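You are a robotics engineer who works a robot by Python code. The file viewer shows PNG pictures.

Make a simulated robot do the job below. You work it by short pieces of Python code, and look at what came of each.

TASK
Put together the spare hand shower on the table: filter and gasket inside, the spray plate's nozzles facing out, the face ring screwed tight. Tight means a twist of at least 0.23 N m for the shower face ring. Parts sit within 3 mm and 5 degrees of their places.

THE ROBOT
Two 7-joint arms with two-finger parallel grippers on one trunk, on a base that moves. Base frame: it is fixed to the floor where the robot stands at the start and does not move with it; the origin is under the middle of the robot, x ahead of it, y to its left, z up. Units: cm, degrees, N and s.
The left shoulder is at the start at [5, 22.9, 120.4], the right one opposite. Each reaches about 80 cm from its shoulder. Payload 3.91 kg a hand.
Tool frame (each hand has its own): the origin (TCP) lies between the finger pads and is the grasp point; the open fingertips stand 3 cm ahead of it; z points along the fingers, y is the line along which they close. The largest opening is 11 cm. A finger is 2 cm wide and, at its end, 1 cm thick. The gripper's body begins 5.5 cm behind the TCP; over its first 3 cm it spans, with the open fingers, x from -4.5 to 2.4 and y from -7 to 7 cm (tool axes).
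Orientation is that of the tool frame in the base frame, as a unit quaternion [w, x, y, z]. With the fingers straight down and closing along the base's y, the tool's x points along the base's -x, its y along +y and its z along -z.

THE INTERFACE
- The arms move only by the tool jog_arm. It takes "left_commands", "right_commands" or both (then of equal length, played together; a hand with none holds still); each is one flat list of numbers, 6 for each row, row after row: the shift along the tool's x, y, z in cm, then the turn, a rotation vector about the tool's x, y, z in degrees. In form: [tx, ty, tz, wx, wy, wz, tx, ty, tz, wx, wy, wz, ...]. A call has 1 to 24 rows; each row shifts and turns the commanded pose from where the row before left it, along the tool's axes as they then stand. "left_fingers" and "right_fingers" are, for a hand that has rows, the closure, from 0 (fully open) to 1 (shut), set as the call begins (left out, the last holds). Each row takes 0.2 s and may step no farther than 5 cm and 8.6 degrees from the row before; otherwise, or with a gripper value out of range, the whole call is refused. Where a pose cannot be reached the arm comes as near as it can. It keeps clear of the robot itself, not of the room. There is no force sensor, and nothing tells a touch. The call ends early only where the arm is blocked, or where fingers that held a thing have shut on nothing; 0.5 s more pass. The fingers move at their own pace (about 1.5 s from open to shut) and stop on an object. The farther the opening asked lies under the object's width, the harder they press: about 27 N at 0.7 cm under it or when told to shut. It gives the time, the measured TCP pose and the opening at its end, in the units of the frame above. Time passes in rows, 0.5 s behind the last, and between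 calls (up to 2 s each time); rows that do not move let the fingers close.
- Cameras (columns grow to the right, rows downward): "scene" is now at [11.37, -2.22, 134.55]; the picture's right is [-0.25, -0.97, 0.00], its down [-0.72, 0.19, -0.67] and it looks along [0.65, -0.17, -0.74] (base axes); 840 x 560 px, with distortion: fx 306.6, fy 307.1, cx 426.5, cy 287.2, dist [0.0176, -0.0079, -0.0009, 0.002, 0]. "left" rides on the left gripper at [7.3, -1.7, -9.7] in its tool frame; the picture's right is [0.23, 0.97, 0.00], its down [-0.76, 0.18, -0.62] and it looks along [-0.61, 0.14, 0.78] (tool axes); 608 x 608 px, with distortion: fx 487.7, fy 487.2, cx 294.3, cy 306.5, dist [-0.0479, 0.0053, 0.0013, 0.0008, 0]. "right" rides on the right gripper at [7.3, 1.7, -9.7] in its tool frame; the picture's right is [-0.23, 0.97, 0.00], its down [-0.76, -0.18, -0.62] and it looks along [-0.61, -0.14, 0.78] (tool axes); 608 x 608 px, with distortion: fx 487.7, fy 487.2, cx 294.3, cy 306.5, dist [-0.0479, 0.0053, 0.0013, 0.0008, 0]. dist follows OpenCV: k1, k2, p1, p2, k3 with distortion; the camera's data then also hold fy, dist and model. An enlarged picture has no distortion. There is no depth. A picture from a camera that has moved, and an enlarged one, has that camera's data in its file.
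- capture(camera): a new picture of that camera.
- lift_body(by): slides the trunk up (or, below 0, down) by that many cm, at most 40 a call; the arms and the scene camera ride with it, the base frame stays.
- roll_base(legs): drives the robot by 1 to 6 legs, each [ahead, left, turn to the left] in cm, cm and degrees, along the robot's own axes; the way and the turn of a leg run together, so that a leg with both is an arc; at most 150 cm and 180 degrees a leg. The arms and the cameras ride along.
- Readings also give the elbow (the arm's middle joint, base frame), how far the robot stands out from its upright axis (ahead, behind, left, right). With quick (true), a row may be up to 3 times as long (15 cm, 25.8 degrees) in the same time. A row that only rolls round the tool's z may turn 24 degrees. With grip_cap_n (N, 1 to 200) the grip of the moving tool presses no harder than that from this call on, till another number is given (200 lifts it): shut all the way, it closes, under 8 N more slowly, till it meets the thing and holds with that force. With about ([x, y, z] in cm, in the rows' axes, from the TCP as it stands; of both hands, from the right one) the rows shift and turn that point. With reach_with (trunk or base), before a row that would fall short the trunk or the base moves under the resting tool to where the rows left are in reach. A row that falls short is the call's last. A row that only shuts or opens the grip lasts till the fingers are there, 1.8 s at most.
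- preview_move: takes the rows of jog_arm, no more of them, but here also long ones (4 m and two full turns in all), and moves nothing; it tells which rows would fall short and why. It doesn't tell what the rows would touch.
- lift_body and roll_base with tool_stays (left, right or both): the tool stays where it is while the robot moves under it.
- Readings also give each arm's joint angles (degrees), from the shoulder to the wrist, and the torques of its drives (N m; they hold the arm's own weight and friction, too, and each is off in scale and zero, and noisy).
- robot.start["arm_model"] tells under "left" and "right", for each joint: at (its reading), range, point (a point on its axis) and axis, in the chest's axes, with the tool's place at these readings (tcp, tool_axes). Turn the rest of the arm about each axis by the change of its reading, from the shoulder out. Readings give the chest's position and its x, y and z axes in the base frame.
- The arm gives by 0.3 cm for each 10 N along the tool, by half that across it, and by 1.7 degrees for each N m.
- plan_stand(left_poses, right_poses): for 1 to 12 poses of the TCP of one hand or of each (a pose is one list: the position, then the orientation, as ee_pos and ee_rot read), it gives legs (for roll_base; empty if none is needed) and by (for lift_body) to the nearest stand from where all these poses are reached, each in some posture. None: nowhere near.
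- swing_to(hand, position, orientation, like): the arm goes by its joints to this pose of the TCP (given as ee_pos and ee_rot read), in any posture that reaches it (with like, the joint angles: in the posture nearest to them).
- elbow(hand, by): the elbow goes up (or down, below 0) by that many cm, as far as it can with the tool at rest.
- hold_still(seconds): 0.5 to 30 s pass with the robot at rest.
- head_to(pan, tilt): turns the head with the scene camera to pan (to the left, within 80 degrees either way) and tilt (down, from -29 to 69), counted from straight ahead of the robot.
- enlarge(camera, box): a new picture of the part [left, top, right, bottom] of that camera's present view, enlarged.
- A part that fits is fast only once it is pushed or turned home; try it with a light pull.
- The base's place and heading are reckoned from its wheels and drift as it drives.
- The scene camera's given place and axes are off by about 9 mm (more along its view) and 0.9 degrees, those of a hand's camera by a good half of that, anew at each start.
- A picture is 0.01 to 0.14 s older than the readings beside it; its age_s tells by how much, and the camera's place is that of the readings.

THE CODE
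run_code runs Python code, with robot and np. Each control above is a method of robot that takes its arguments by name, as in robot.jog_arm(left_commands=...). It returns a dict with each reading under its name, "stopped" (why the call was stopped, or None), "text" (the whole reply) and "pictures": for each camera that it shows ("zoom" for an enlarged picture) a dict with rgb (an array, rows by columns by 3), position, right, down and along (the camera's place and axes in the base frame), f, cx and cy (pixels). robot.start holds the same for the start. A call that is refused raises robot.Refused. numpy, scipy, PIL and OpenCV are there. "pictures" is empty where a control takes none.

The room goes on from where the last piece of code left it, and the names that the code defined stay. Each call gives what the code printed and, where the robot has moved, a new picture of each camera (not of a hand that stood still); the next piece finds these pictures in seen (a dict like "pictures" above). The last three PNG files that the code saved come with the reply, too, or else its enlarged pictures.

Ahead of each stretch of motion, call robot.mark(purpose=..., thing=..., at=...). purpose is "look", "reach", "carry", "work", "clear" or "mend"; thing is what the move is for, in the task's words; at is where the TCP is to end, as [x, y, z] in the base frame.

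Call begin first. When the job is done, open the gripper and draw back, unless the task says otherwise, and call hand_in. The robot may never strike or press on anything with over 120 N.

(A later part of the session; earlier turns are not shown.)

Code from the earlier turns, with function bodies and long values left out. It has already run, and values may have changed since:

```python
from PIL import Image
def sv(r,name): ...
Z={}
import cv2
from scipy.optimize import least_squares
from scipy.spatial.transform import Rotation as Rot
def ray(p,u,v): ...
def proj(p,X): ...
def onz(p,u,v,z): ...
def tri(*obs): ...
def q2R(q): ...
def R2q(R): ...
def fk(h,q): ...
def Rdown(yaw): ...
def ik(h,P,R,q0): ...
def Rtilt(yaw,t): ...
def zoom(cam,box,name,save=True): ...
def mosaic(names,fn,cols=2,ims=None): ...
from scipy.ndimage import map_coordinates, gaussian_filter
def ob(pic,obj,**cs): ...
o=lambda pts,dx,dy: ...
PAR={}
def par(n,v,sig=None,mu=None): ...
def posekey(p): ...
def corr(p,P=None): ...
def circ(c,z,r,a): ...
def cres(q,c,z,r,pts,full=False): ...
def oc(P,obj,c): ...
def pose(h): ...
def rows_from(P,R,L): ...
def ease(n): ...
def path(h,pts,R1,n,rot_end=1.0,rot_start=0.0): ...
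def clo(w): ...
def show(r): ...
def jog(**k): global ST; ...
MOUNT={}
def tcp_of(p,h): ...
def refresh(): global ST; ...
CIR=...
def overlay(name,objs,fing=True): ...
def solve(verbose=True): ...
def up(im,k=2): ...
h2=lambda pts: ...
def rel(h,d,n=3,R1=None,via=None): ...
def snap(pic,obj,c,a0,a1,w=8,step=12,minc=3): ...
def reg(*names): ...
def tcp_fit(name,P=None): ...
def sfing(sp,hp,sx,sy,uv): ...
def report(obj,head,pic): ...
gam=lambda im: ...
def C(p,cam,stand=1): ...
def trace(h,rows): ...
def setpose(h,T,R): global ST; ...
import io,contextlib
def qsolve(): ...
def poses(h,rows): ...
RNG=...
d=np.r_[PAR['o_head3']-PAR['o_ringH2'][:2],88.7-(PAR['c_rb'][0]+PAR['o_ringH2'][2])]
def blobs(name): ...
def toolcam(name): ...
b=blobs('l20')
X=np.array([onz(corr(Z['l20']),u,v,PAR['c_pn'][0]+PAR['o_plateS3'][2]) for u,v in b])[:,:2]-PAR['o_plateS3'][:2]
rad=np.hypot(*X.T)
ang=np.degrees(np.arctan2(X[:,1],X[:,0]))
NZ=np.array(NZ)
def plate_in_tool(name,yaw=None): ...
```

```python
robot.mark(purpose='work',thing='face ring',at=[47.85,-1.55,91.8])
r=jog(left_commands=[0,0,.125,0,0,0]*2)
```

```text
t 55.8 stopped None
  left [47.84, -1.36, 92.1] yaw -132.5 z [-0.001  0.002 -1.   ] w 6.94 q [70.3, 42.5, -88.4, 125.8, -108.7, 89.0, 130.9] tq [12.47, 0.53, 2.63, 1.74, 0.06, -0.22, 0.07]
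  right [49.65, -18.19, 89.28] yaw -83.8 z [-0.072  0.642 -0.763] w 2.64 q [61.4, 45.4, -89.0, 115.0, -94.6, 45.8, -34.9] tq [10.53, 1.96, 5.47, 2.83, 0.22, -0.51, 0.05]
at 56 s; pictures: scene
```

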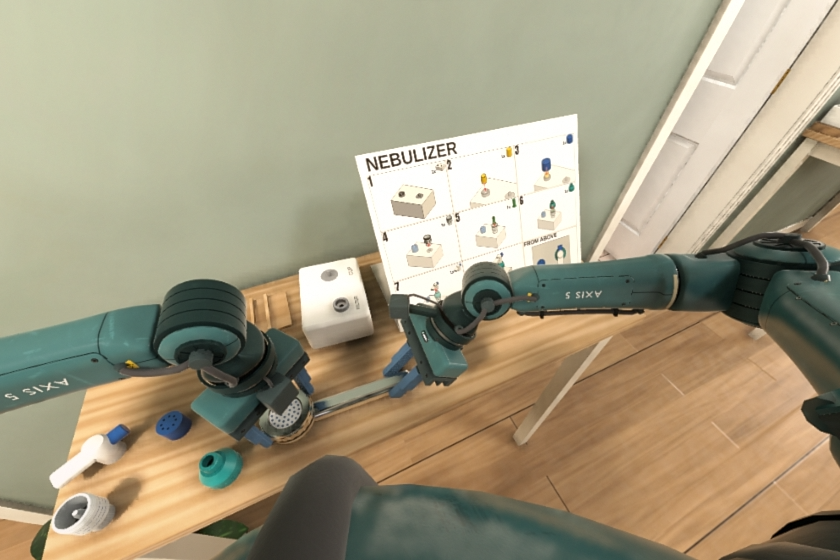

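```python
def ring_in_tool(name,x0=(-.02,0,1.98)):
    """inner top edge and outer top edge of the ring, in the tool frame"""
    q=toolcam(name);im=gaussian_filter(Z[name]['rgb'].astype(float),(.8,.8,0));x=np.r_[x0,0,0]
    def pts(x,a,r): return proj(q,circ([0,0],0,r,a)@Rot.from_rotvec(np.radians([x[3],x[4],0])).as_matrix().T+x[:3])
    E=[]
    for r_,a in((PAR['c_ri'][1],np.radians(np.arange(-75,50,8.))),(PAR['c_ro'][1],np.radians(np.r_[np.arange(-70,45,8.),np.arange(135,200,8.)]))):
        u=pts(x,a,r_);t=pts(x,a+.01,r_)-u;t/=np.linalg.norm(t,axis=1)[:,None];n=np.stack([t[:,1],-t[:,0]],1);s=np.arange(-9,9.01,.25);e=[]
        for ui,ni,ti in zip(u,n,t):
            X=ui+s[:,None,None]*ni+np.arange(-3,4)[None,:,None]*ti
            v=np.stack([map_coordinates(im[...,k],[X[...,1],X[...,0]],order=1).mean(1) for k in range(3)],1);g=np.linalg.norm(np.gradient(gaussian_filter(v,(2,0)),axis=0),axis=1);e.append(ui+s[g.argmax()]*ni)
        E.append((r_,a,n,np.array(e)))
    r=least_squares(lambda x:np.concatenate([((pts(x,a,r_)-e)*n).sum(1) for r_,a,n,e in E]+[x[3:]*.5]),x,loss='cauchy')
    print(name,'ring top in tool',r.x.round(2),'med err',np.median(abs(r.fun)).round(2));return r.x
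ring_in_tool('l21')
NL=[22]
def look(x0=(-.02,0,1.98)):
    refresh();n='l%d'%NL[0];s='s%d'%NL[0];NL[0]+=1
    zoom('left',[130,70,460,400],n,0);zoom('scene',[230,375,350,455],s,0)
    mosaic(None,'a.png',2,[gam(Z[n]['rgb']),overlay(s,['head3'],False)])
    p=plate_in_tool(n);g=ring_in_tool(n,x0);print('ring top above nozzles',round(p[2]-g[2],3));return p,g
p,g=look()
```

```text
l21 ring top in tool [-0.06  0.01  2.05 -0.41 -0.48] med err 0.24
l22 n 36 nozzles in tool [  -0.01   -0.07    2.26 -132.14] rms 0.1 tilt [-0.2  0.1] head axis in tool [-0.02  0.01] tcp z 92.06
l22 ring top in tool [-0.06  0.    2.05 -0.45 -0.49] med err 0.28
ring top above nozzles 0.213
at 56 s; pictures: a.png
```

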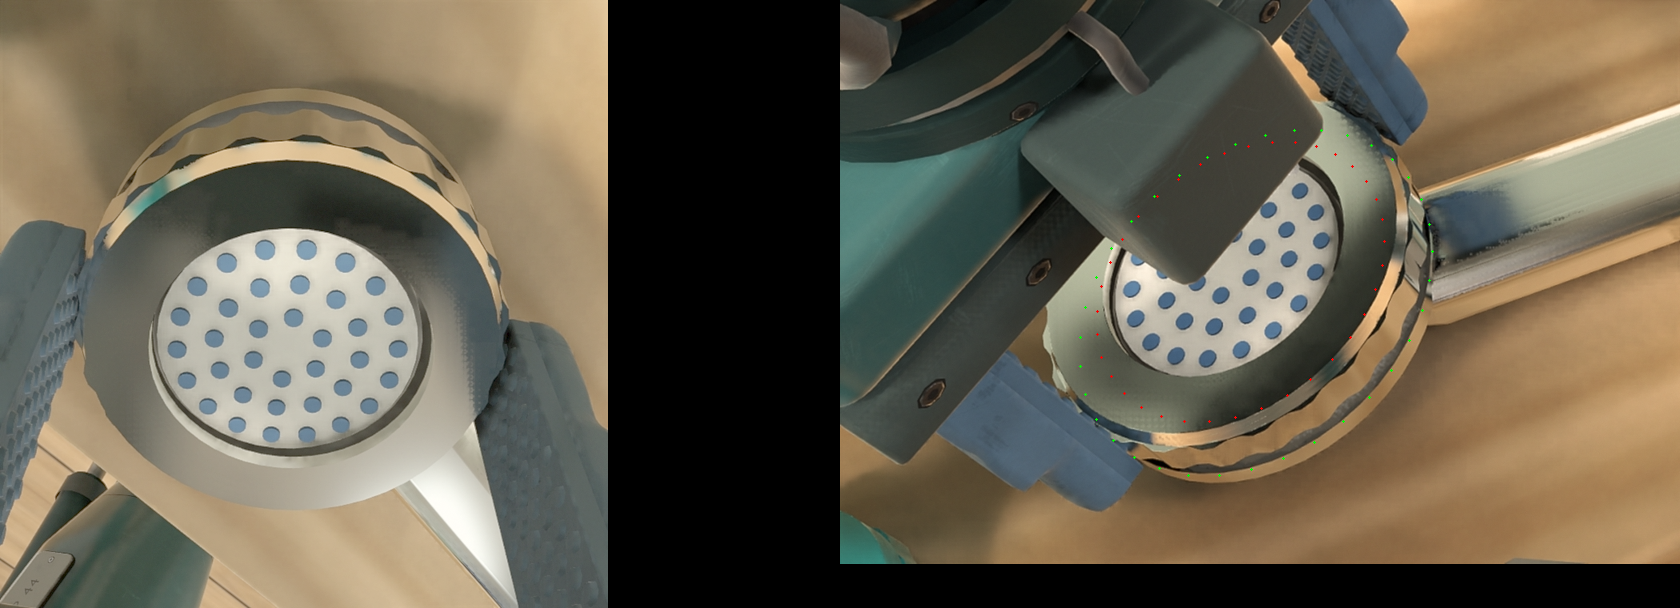

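```python
def roll(L): return [float(x) for a in L for x in (0,0,0,0,0,a)]
r=jog(left_commands=roll([8,14]+[18]*6+[14]))
```

```text
t 58.0 stopped None
  left [47.84, -1.61, 91.99] yaw 83.7 z [ 0.006  0.008 -1.   ] w 6.94 q [81.7, 41.3, -101.0, 125.8, -105.1, 80.9, -10.0] tq [13.56, -0.71, 2.91, 2.78, 0.11, -0.88, -0.02]
  right [49.78, -18.38, 89.45] yaw -83.8 z [-0.072  0.642 -0.763] w 2.64 q [61.4, 45.5, -89.0, 115.1, -94.5, 45.9, -35.1] tq [10.33, 0.73, 5.84, 3.24, 0.25, -1.02, 0.06]
at 58 s; pictures: scene, left
```

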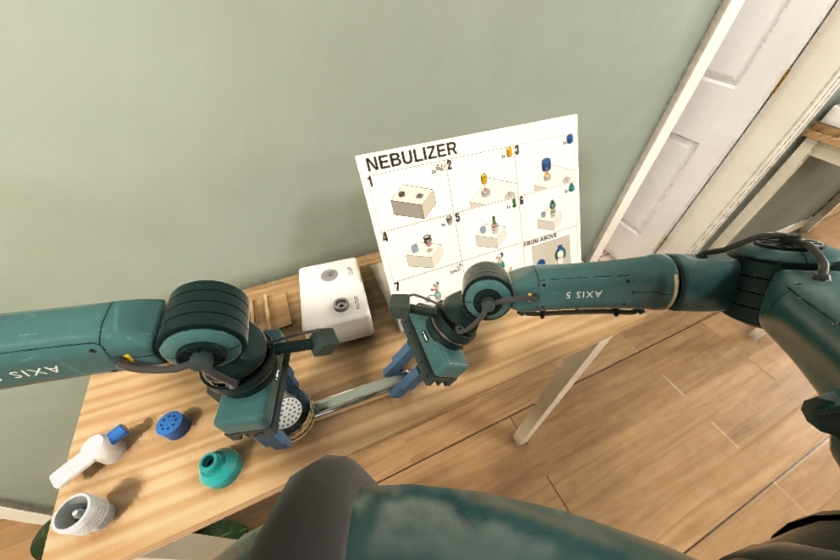

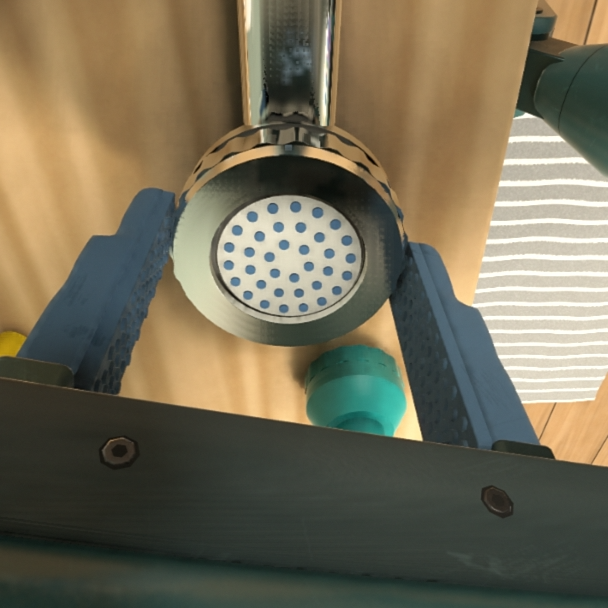

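```python
p,g=look()
```

```text
l23 n 36 nozzles in tool [-0.07  0.05  2.19 84.05] rms 0.23 tilt [-0.3  0.6] head axis in tool [-0.02 -0.01] tcp z 91.99
l23 ring top in tool [-0.02 -0.01  1.95 -0.41  0.69] med err 0.32
ring top above nozzles 0.246
at 58 s; pictures: a.png
```

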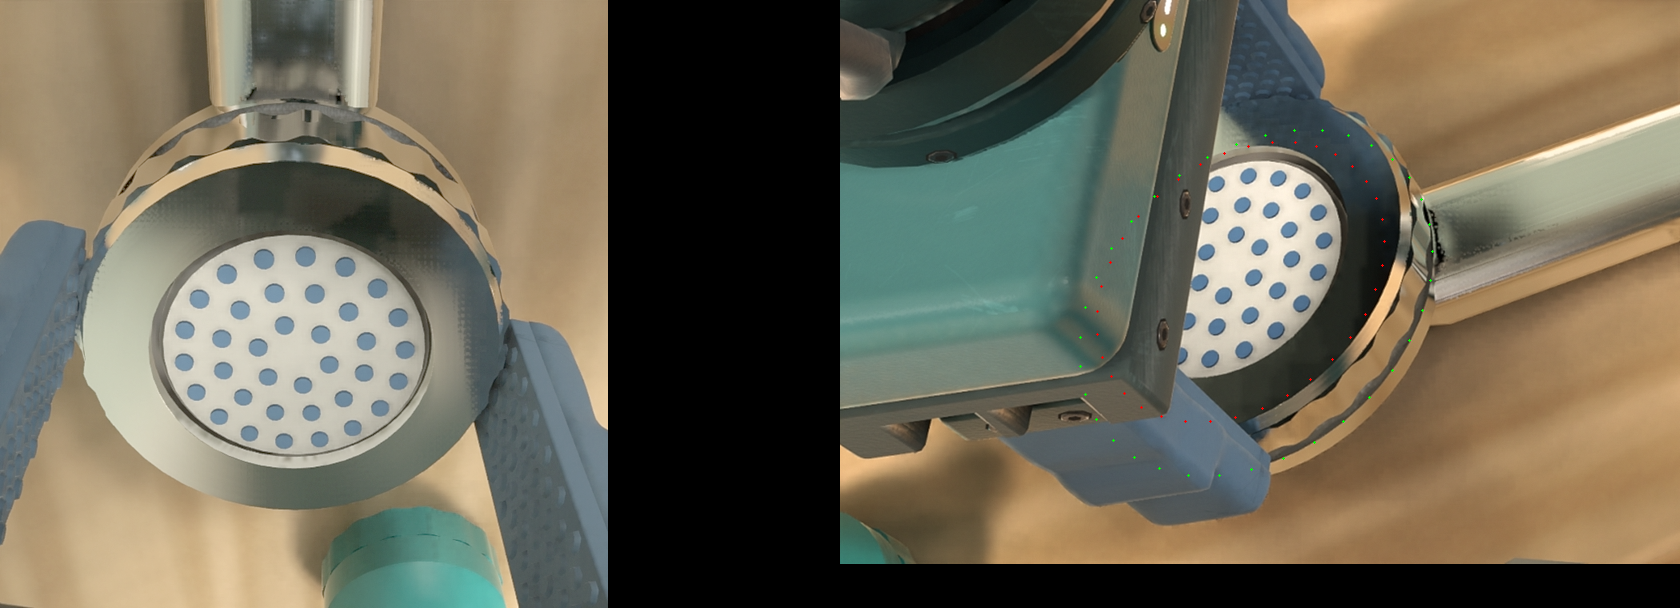

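```python
R=pose('left')[1];t=R.T@np.array([0,.1,-.08])
r=jog(left_commands=[float(x) for x in t]+[0,0,8]+roll([14]+[18]*6+[14]))
```

```text
t 60.8 stopped None
  left [47.69, -1.42, 91.86] yaw -60.6 z [-0.002  0.004 -1.   ] w 6.94 q [90.4, 39.6, -111.0, 125.5, -102.1, 73.3, -152.9] tq [13.84, 0.26, 3.32, 1.36, 0.27, 0.03, 0.0]
  right [49.67, -18.11, 89.25] yaw -83.8 z [-0.072  0.642 -0.763] w 2.64 q [61.2, 45.3, -89.1, 114.9, -94.7, 45.7, -35.2] tq [10.38, 2.07, 5.51, 1.96, 0.23, -0.44, 0.08]
at 61 s; pictures: scene, left
```

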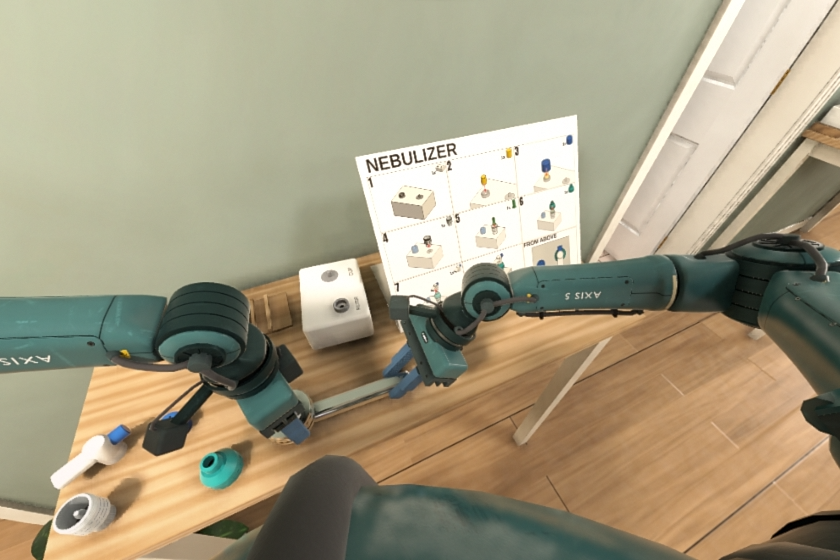

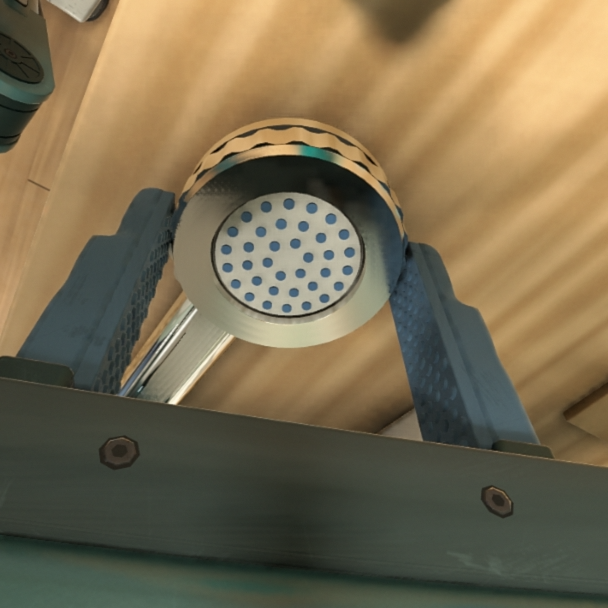

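```python
p,g=look()
```

```text
l24 n 36 nozzles in tool [  0.06  -0.02   2.06 -60.42] rms 0.11 tilt [-0.1 -0.2] head axis in tool [-0.02 -0.01] tcp z 91.86
l24 ring top in tool [-0.03 -0.01  1.95 -0.2  -0.25] med err 0.22
ring top above nozzles 0.117
at 61 s; pictures: a.png
```

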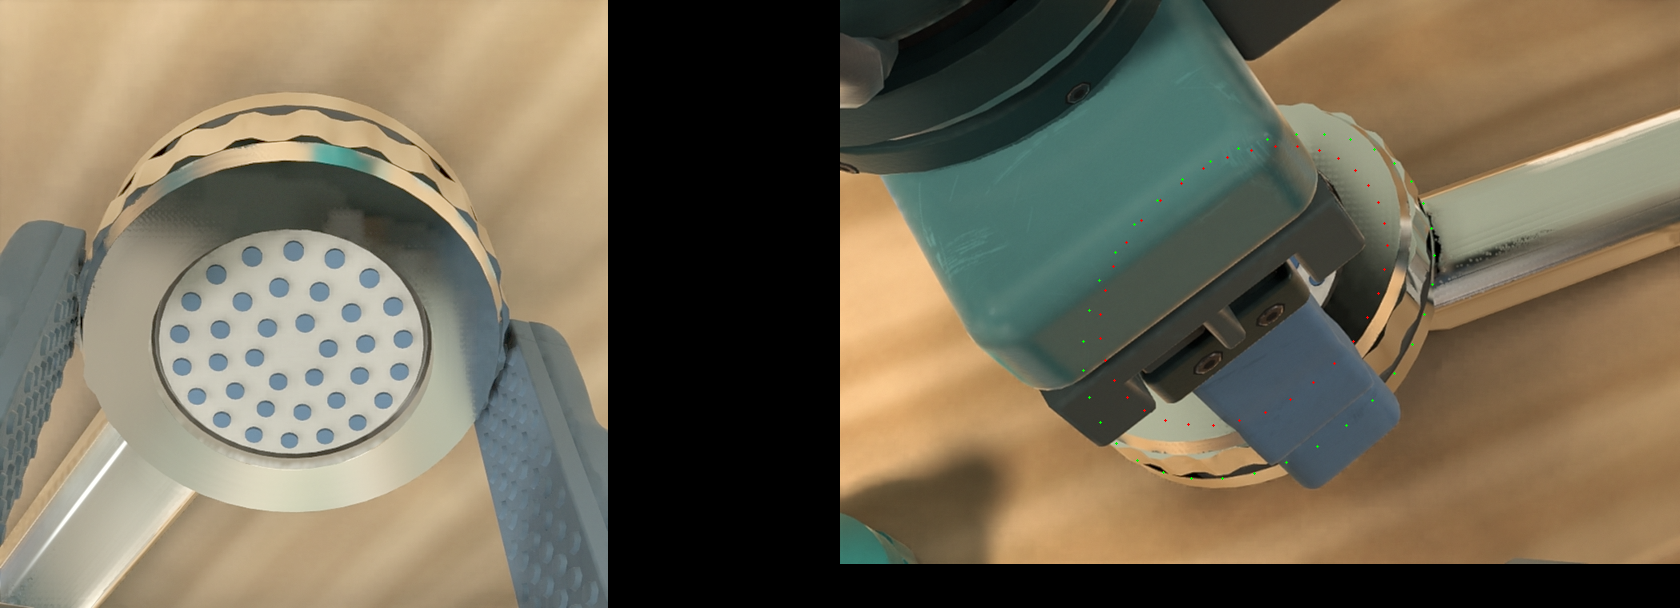

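```python
robot.mark(purpose='work',thing='face ring',at=[47.85,-1.55,91.7])
r=jog(left_commands=[0,0,-.06,0,0,0]*2+[0]*6+roll([-9,-18]+[-24]*10+[-18]),left_fingers=clo(8.6))
```

```text
t 64.7 stopped None
  left [47.65, -1.52, 91.92] yaw -135.2 z [ 0.004  0.002 -1.   ] w 8.6 q [71.7, 42.5, -90.3, 126.2, -108.6, 87.9, 128.8] tq [13.7, 1.01, 3.43, 2.85, 0.15, -0.15, 0.06]
  right [49.68, -18.16, 89.25] yaw -83.8 z [-0.071  0.641 -0.764] w 2.64 q [61.5, 45.5, -89.0, 115.2, -94.5, 45.9, -34.9] tq [10.63, 1.53, 5.31, 3.04, 0.14, -0.53, 0.09]
at 65 s; pictures: scene, left
```

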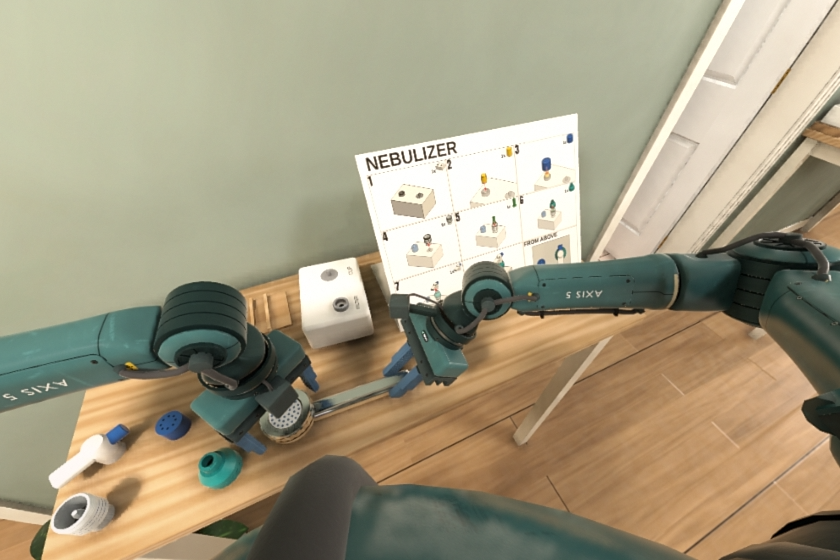

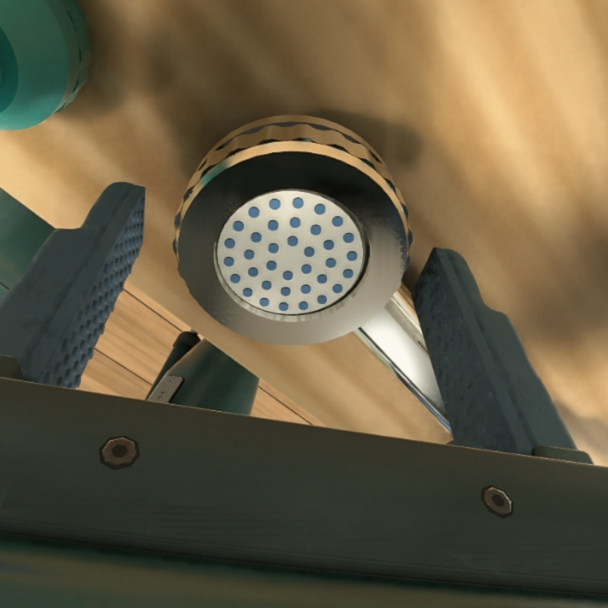

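```python
p,g=look()
```

```text
l25 n 36 nozzles in tool [   0.09    0.04    2.11 -135.01] rms 0.1 tilt [-0.1 -0.2] head axis in tool [0.09 0.12] tcp z 91.9
l25 ring top in tool [ 0.08  0.1   1.93 -0.02  0.81] med err 0.85
ring top above nozzles 0.174
at 65 s; pictures: a.png
```

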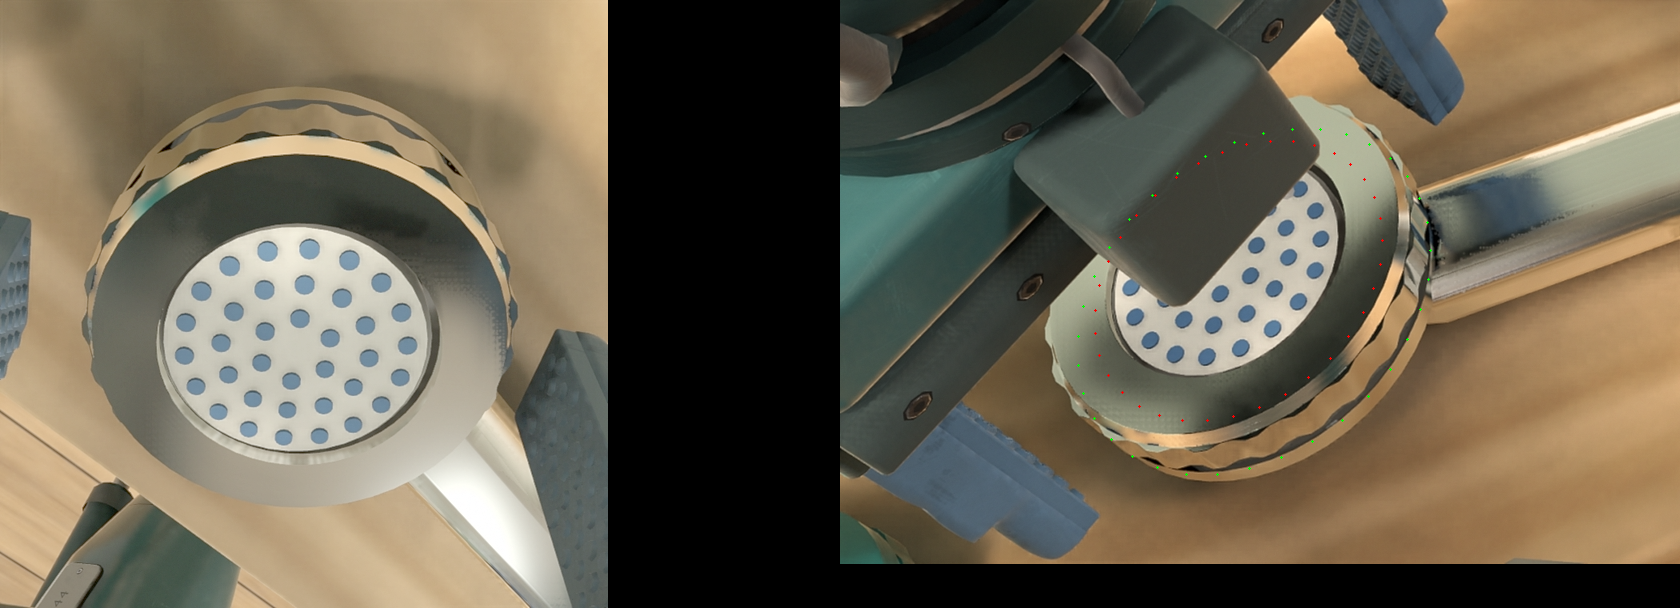

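```python
r=jog(left_commands=[.1,.12,.04,0,0,0]+[0]*6*4,left_fingers=1.0,grip_cap_n=10)
if r['left_width']<7.1:
    r=jog(left_commands=[0,0,.15,0,0,8]+roll([16]+[20]*8+[16]))
    if abs(r['left_joint torques'][6]-.05)<.17 and not r['stopped']:
        r=jog(left_commands=[0,0,.05,0,0,8]+roll([16,18,18,15,10]))
```

```text
t 66.1 stopped None
  left [47.97, -1.36, 91.79] yaw -135.2 z [ 0.003  0.003 -1.   ] w 6.98 q [71.8, 42.5, -90.2, 125.8, -108.5, 87.9, 128.5] tq [14.02, 1.02, 3.62, 2.65, -0.05, -0.23, 0.05]
  right [49.68, -18.16, 89.25] yaw -83.8 z [-0.071  0.641 -0.764] w 2.64 q [61.5, 45.5, -89.0, 115.2, -94.5, 45.9, -34.9] tq [10.25, 1.55, 5.59, 2.82, 0.24, -0.68, -0.04]
t 68.7 stopped None
  left [47.84, -1.43, 91.79] yaw 24.5 z [ 0.  0. -1.] w 6.91 q [86.0, 41.0, -105.9, 125.7, -103.7, 76.8, -68.8] tq [14.89, -0.22, 3.29, 1.76, 0.15, -0.04, 0.0]
  right [49.69, -18.13, 89.24] yaw -84.0 z [-0.07   0.641 -0.764] w 2.64 q [61.4, 45.5, -89.0, 115.2, -94.7, 45.8, -34.7] tq [9.76, 2.54, 5.44, 2.5, 0.19, -0.4, -0.03]
t 70.3 stopped None
  left [47.89, -1.38, 91.74] yaw -60.4 z [-0.001 -0.002 -1.   ] w 6.91 q [91.8, 39.5, -112.4, 125.6, -101.6, 72.0, -152.8] tq [14.96, -0.75, 3.25, 1.59, -0.06, 0.09, 0.05]
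  right [49.69, -18.16, 89.25] yaw -84.0 z [-0.068  0.643 -0.763] w 2.63 q [61.4, 45.5, -89.0, 115.2, -94.7, 45.8, -34.6] tq [9.82, 1.73, 5.37, 2.8, 0.4, -0.54, -0.08]
at 70 s; pictures: scene, left
```

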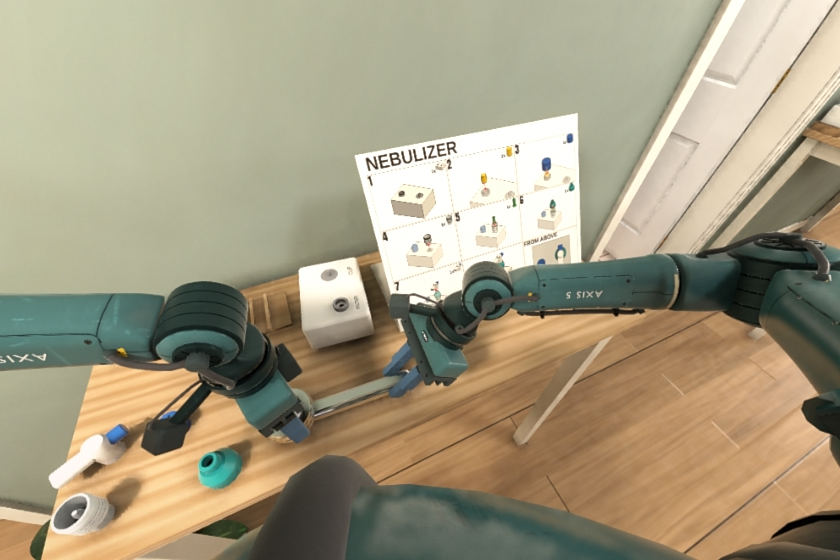

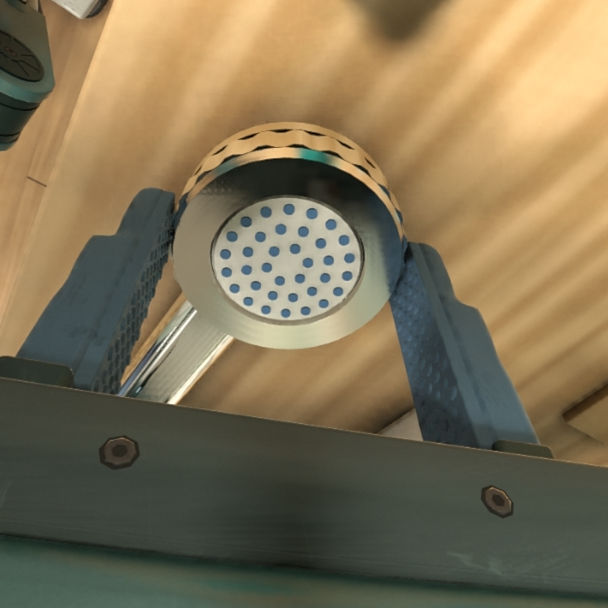

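```python
p,g=look()
```

```text
l26 n 36 nozzles in tool [ -0.02  -0.02   1.92 -59.85] rms 0.09 tilt [-0.1  0.1] head axis in tool [-0.1 -0. ] tcp z 91.72
l26 ring top in tool [-0.1  -0.01  1.95 -0.17 -0.08] med err 0.08
ring top above nozzles -0.031
at 70 s; pictures: a.png
```

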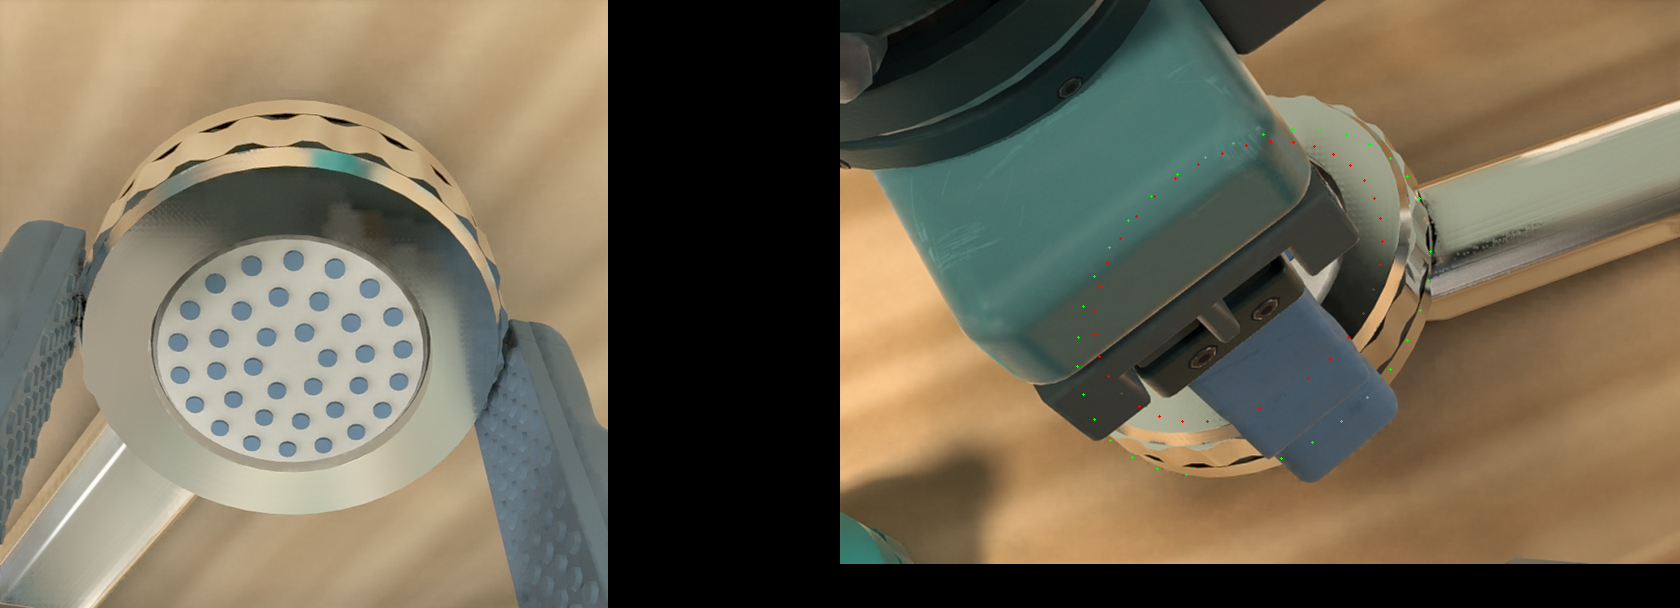

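```python
robot.mark(purpose='work',thing='face ring',at=[47.85,-1.55,91.6])
R=pose('left')[1];t=R.T@np.array([-.06,-.06,0])
r=jog(left_commands=[float(x) for x in t]+[0,0,0]+[0]*6+roll([-9,-17]+[-24]*10+[-20,-14]),left_fingers=clo(8.6))
r=jog(left_commands=[0]*6,left_fingers=1.0,grip_cap_n=6)
def quick_meas():
    n='l%d'%NL[0];NL[0]+=1;zoom('left',[130,70,460,400],n,0);p=plate_in_tool(n);g=ring_in_tool(n);print('ring top above nozzles',round(p[2]-g[2],3));return n
LOG=[]
if r['left_width']<7.15:
    LOG.append(quick_meas())
    r=jog(left_commands=[0,0,.1,0,0,8]+roll([16,20,20,20,20,16]));tot=120;LOG.append(quick_meas())
    while abs(r['left_joint torques'][6]-.04)<.12 and not r['stopped'] and tot<=264:
        r=jog(left_commands=roll([12,12,12]));tot+=36;print(tot);LOG.append(quick_meas())
mosaic(LOG,'a.png',3)
```

```text
t 74.4 stopped None
  left [47.97, -1.47, 91.68] yaw -120.3 z [ 0.001 -0.002 -1.   ] w 8.64 q [69.0, 42.6, -87.9, 125.4, -109.6, 89.0, 142.3] tq [13.62, 1.37, 3.39, 2.89, 0.13, -0.17, 0.0]
  right [49.68, -18.16, 89.24] yaw -83.8 z [-0.071  0.641 -0.764] w 2.63 q [61.3, 45.4, -89.1, 115.0, -94.7, 45.7, -35.0] tq [10.21, 1.47, 5.46, 2.91, 0.43, -0.59, -0.03]
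t 76.4 stopped None
  left [47.97, -1.47, 91.68] yaw -120.3 z [ 0.001 -0.002 -1.   ] w 6.98 q [69.1, 42.6, -88.0, 125.4, -109.6, 89.0, 142.3] tq [14.08, 0.99, 3.38, 2.72, 0.08, -0.1, 0.06]
  right [49.68, -18.15, 89.24] yaw -83.8 z [-0.071  0.641 -0.764] w 2.63 q [61.3, 45.4, -89.1, 115.0, -94.7, 45.7, -35.0] tq [10.25, 1.55, 5.45, 2.9, 0.24, -0.61, 0.01]
l27 n 36 nozzles in tool [  -0.06   -0.07    1.9  -120.06] rms 0.1 tilt [-0.1  0.1] head axis in tool [-0.09  0.01] tcp z 91.69
l27 ring top in tool [-0.11  0.    1.96 -0.2  -0.28] med err 0.15
ring top above nozzles -0.064
t 78.3 stopped None
  left [47.83, -1.58, 91.75] yaw 119.3 z [ 0.001 -0.003 -1.   ] w 6.98 q [78.7, 42.1, -98.5, 125.6, -106.4, 82.0, 24.5] tq [14.55, 0.0, 3.11, 1.99, 0.18, -0.02, -0.05]
  right [49.64, -18.13, 89.24] yaw -83.6 z [-0.073  0.642 -0.763] w 2.63 q [61.3, 45.4, -89.0, 115.0, -94.5, 45.8, -35.2] tq [10.03, 1.92, 5.56, 2.15, 0.02, -0.77, 0.21]
l28 n 36 nozzles in tool [ -0.13   0.01   1.81 119.47] rms 0.09 tilt [-0.2 -0. ] head axis in tool [-0.05 -0.01] tcp z 91.61
l28 ring top in tool [-0.1  -0.    1.96 -0.23 -0.37] med err 0.09
ring top above nozzles -0.144
t 79.2 stopped None
  left [47.87, -1.56, 91.53] yaw 84.0 z [ 0.003 -0.    -1.   ] w 7.01 q [81.8, 41.4, -102.0, 125.4, -105.4, 79.5, -10.0] tq [14.45, -1.25, 3.09, 2.79, 0.42, -0.31, -0.2]
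  right [49.73, -18.47, 89.28] yaw -83.8 z [-0.071  0.641 -0.764] w 2.64 q [61.3, 45.5, -89.0, 115.1, -94.6, 45.7, -35.0] tq [10.64, 0.98, 5.84, 2.45, 0.2, -0.83, 0.02]
156
l29 n 36 nozzles in tool [-0.12  0.04  1.76 84.57] rms 0.11 tilt [-0.2  0. ] head axis in tool [-0.06 -0.02] tcp z 91.56
l29 ring top in tool [-0.09 -0.    1.87 -0.29  0.03] med err 0.13
ring top above nozzles -0.111
at 79 s; pictures: scene, left, a.png
```

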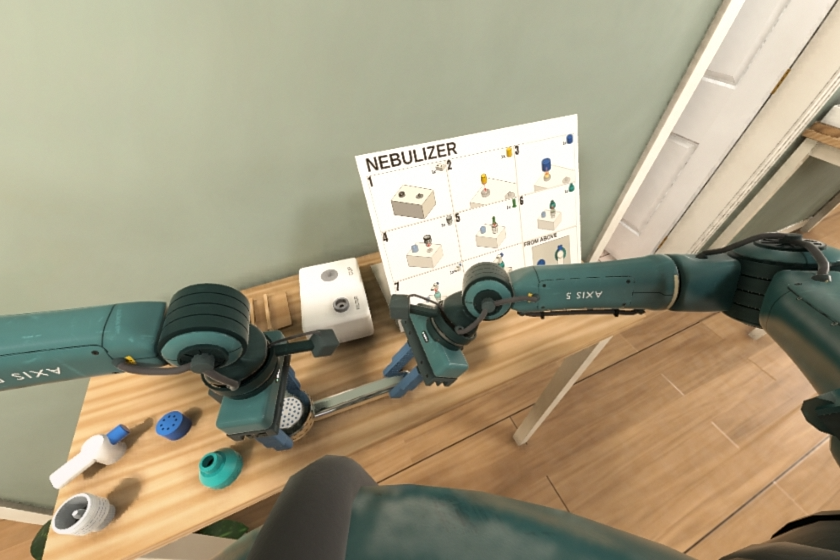

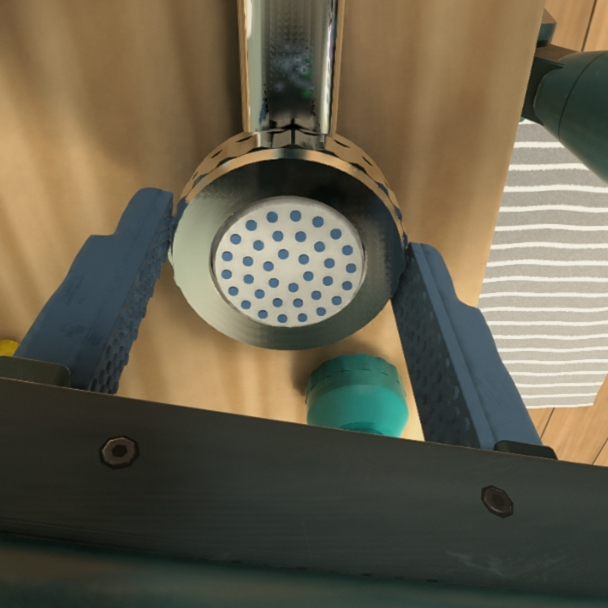

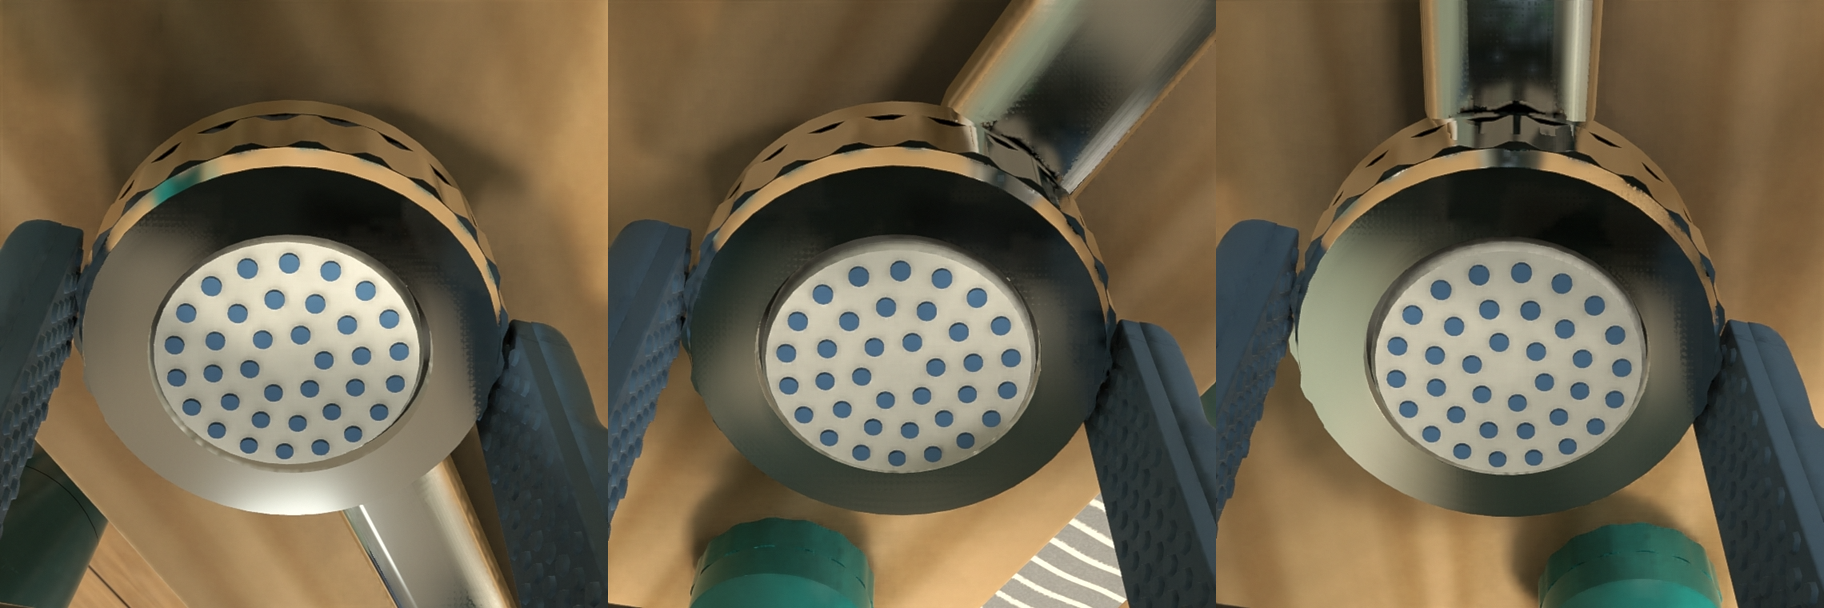

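```python
def flute(name):
    with contextlib.redirect_stdout(io.StringIO()): g=ring_in_tool(name,(-.1,0,1.93));p=plate_in_tool(name)
    q=toolcam(name);im=gaussian_filter(Z[name]['rgb'][...,0].astype(float),1);a=np.radians(np.arange(-73,47,.25));best=None
    for dz in np.arange(.2,.5,.025):
        u=proj(q,circ(g[:2],g[2]+dz,3.48,a));v=map_coordinates(im,[u[:,1],u[:,0]],order=1);v=v/gaussian_filter(v,40)-1
        c=(-v*np.exp(1j*24*a)).mean()
        if best is None or abs(c)>abs(best[0]): best=(c,dz)
    ph=np.degrees(np.angle(best[0]))/24
    print(name,'flute phase in tool %.1f amp %.2f dz %.2f | hand yaw to plate %.1f | ring turned (mod 15) %.1f'%(ph,abs(best[0]),best[1],p[3],(ph-p[3])%15))
for n in ['l21','l24','l26']+LOG: flute(n)
robot.mark(purpose='work',thing='face ring',at=[47.85,-1.55,91.55])
r=jog(left_commands=[0]*6*2+roll([4,4,4]),left_fingers=1.0,grip_cap_n=13)
LOG.append(quick_meas());flute(LOG[-1])
mosaic(LOG[-2:],'a.png',2)
```

```text
l21 flute phase in tool 7.0 amp 0.38 dz 0.32 | hand yaw to plate -132.1 | ring turned (mod 15) 4.1
l24 flute phase in tool 6.6 amp 0.44 dz 0.32 | hand yaw to plate -60.4 | ring turned (mod 15) 7.0
l26 flute phase in tool 7.1 amp 0.44 dz 0.30 | hand yaw to plate -59.8 | ring turned (mod 15) 7.0
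l27 flute phase in tool 6.9 amp 0.37 dz 0.32 | hand yaw to plate -120.1 | ring turned (mod 15) 6.9
l28 flute phase in tool 6.9 amp 0.39 dz 0.32 | hand yaw to plate 119.5 | ring turned (mod 15) 7.4
l29 flute phase in tool 4.9 amp 0.35 dz 0.30 | hand yaw to plate 84.6 | ring turned (mod 15) 10.4
t 80.5 stopped None
  left [47.92, -1.44, 91.45] yaw 72.3 z [ 0.003 -0.    -1.   ] w 7.01 q [82.4, 41.3, -102.7, 125.3, -105.3, 79.1, -21.5] tq [14.73, -0.95, 3.27, 2.8, 0.35, -0.14, -0.35]
  right [49.73, -18.45, 89.28] yaw -84.2 z [-0.069  0.642 -0.764] w 2.63 q [61.3, 45.5, -89.1, 115.2, -94.9, 45.6, -34.5] tq [10.81, 0.9, 5.81, 2.49, -0.01, -0.72, -0.03]
l30 n 36 nozzles in tool [-0.11  0.05  1.76 73.31] rms 0.14 tilt [-0.3  0.1] head axis in tool [-0.07 -0.02] tcp z 91.56
l30 ring top in tool [-0.08 -0.    1.86 -0.04  0.17] med err 0.14
ring top above nozzles -0.103
l30 flute phase in tool 2.4 amp 0.36 dz 0.28 | hand yaw to plate 73.3 | ring turned (mod 15) 4.1
at 81 s; pictures: scene, left, a.png
```

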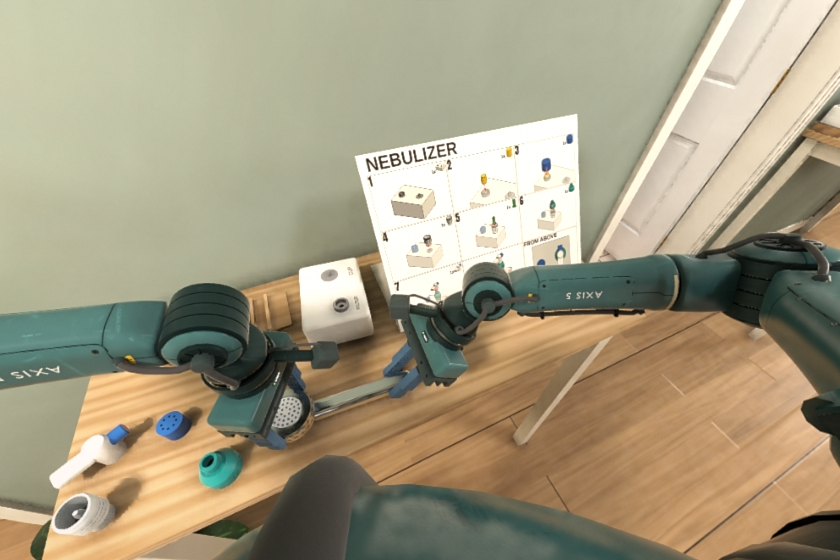

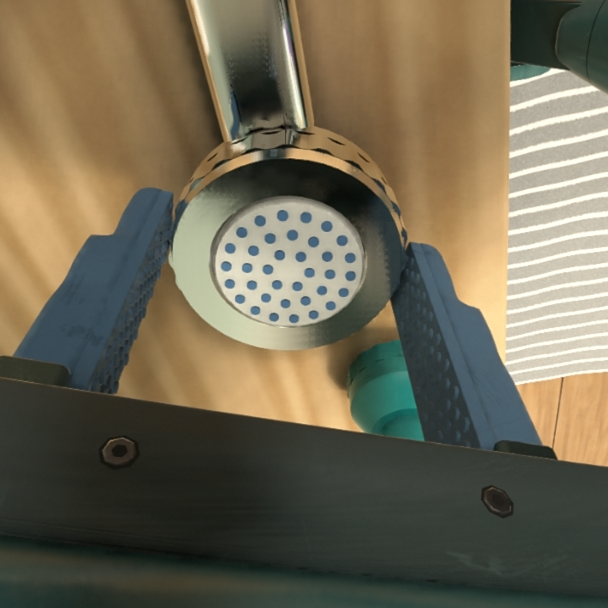

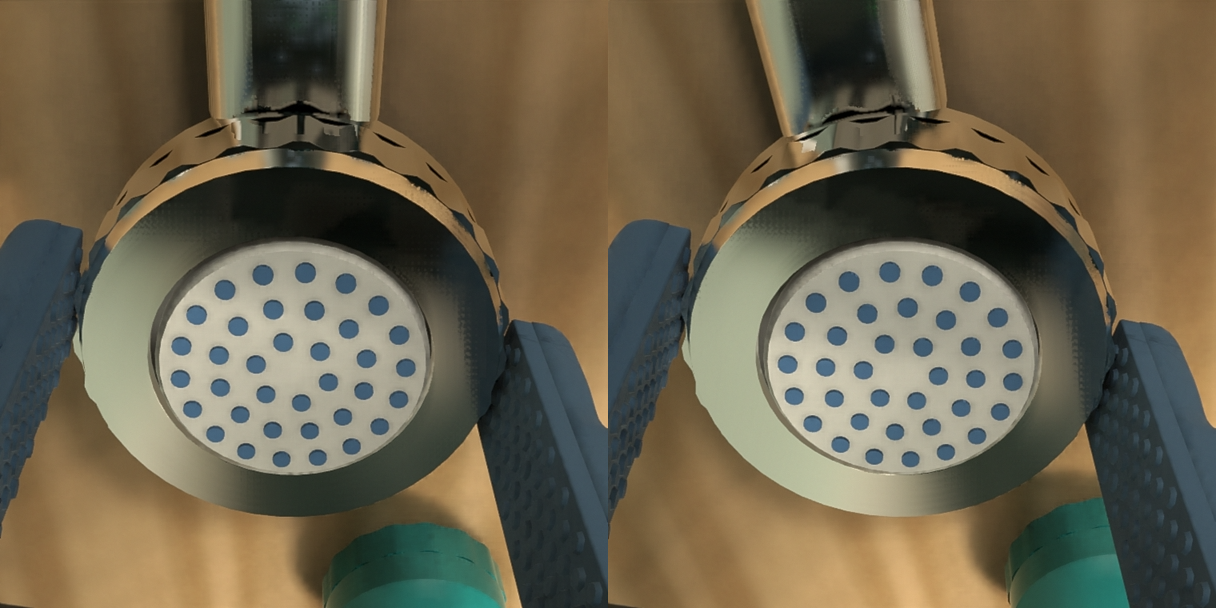

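```python
r=jog(left_commands=roll([2.5,2.5]))
LOG.append(quick_meas());flute(LOG[-1])
mosaic(LOG[-2:],'a.png',2)
```

```text
t 81.4 stopped None
  left [47.87, -1.51, 91.54] yaw 67.0 z [-0.002  0.003 -1.   ] w 6.93 q [82.8, 41.4, -103.0, 125.3, -104.9, 79.0, -26.9] tq [14.02, -0.64, 2.99, 3.49, 0.34, -0.14, -0.2]
  right [49.73, -18.45, 89.28] yaw -84.0 z [-0.068  0.643 -0.763] w 2.63 q [61.3, 45.5, -89.0, 115.1, -94.7, 45.7, -34.9] tq [10.51, 1.34, 5.9, 2.28, 0.0, -0.8, -0.03]
l31 n 36 nozzles in tool [-0.04  0.05  1.77 67.53] rms 0.1 tilt [-0.1  0.2] head axis in tool [-0.   -0.03] tcp z 91.57
l31 ring top in tool [-0.   -0.01  1.84 -0.07  0.53] med err 0.24
ring top above nozzles -0.07
l31 flute phase in tool -3.5 amp 0.36 dz 0.28 | hand yaw to plate 67.5 | ring turned (mod 15) 4.0
at 81 s; pictures: scene, left, a.png
```

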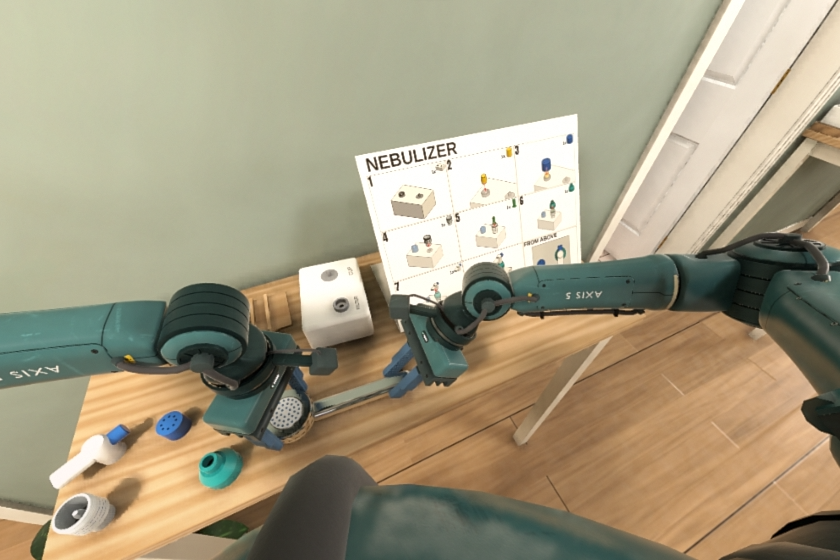

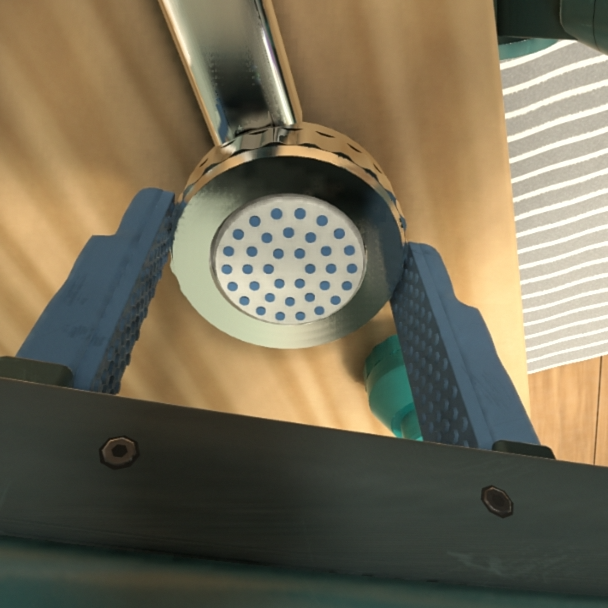

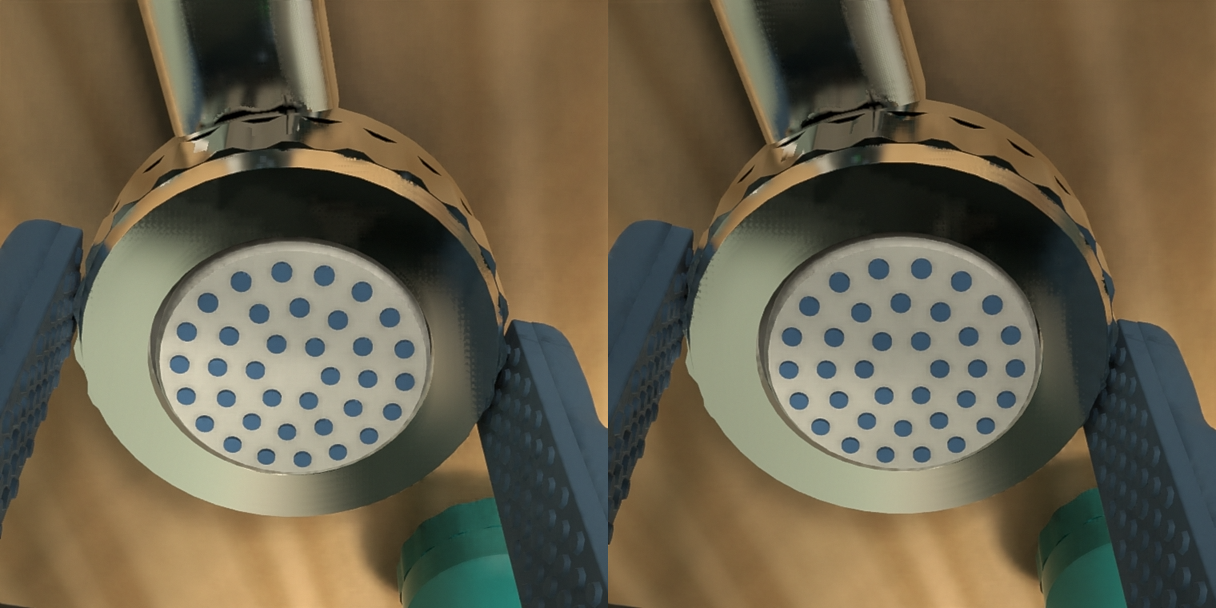

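```python
r=jog(left_commands=[0]*6+roll([4,4,3.5]),left_fingers=1.0,grip_cap_n=19)
LOG.append(quick_meas());flute(LOG[-1])
mosaic(LOG[-2:],'a.png',2)
```

```text
t 83.0 stopped None
  left [47.91, -1.53, 91.54] yaw 55.8 z [ 0.004  0.005 -1.   ] w 6.98 q [83.3, 41.2, -103.6, 125.4, -105.0, 78.6, -37.9] tq [13.62, -0.06, 2.6, 3.94, 0.57, 0.02, -0.46]
  right [49.73, -18.43, 89.28] yaw -84.2 z [-0.068  0.643 -0.763] w 2.63 q [61.3, 45.5, -89.1, 115.2, -94.9, 45.7, -34.6] tq [11.4, 1.06, 5.6, 2.01, 0.04, -0.53, -0.14]
l32 n 36 nozzles in tool [-0.09  0.04  1.79 56.75] rms 0.14 tilt [-0.2  0.3] head axis in tool [-0.07 -0.04] tcp z 91.59
l32 ring top in tool [-0.05 -0.01  1.85 -0.09  0.49] med err 0.24
ring top above nozzles -0.066
l32 flute phase in tool 0.9 amp 0.35 dz 0.28 | hand yaw to plate 56.7 | ring turned (mod 15) 4.1
at 83 s; pictures: scene, left, a.png
```

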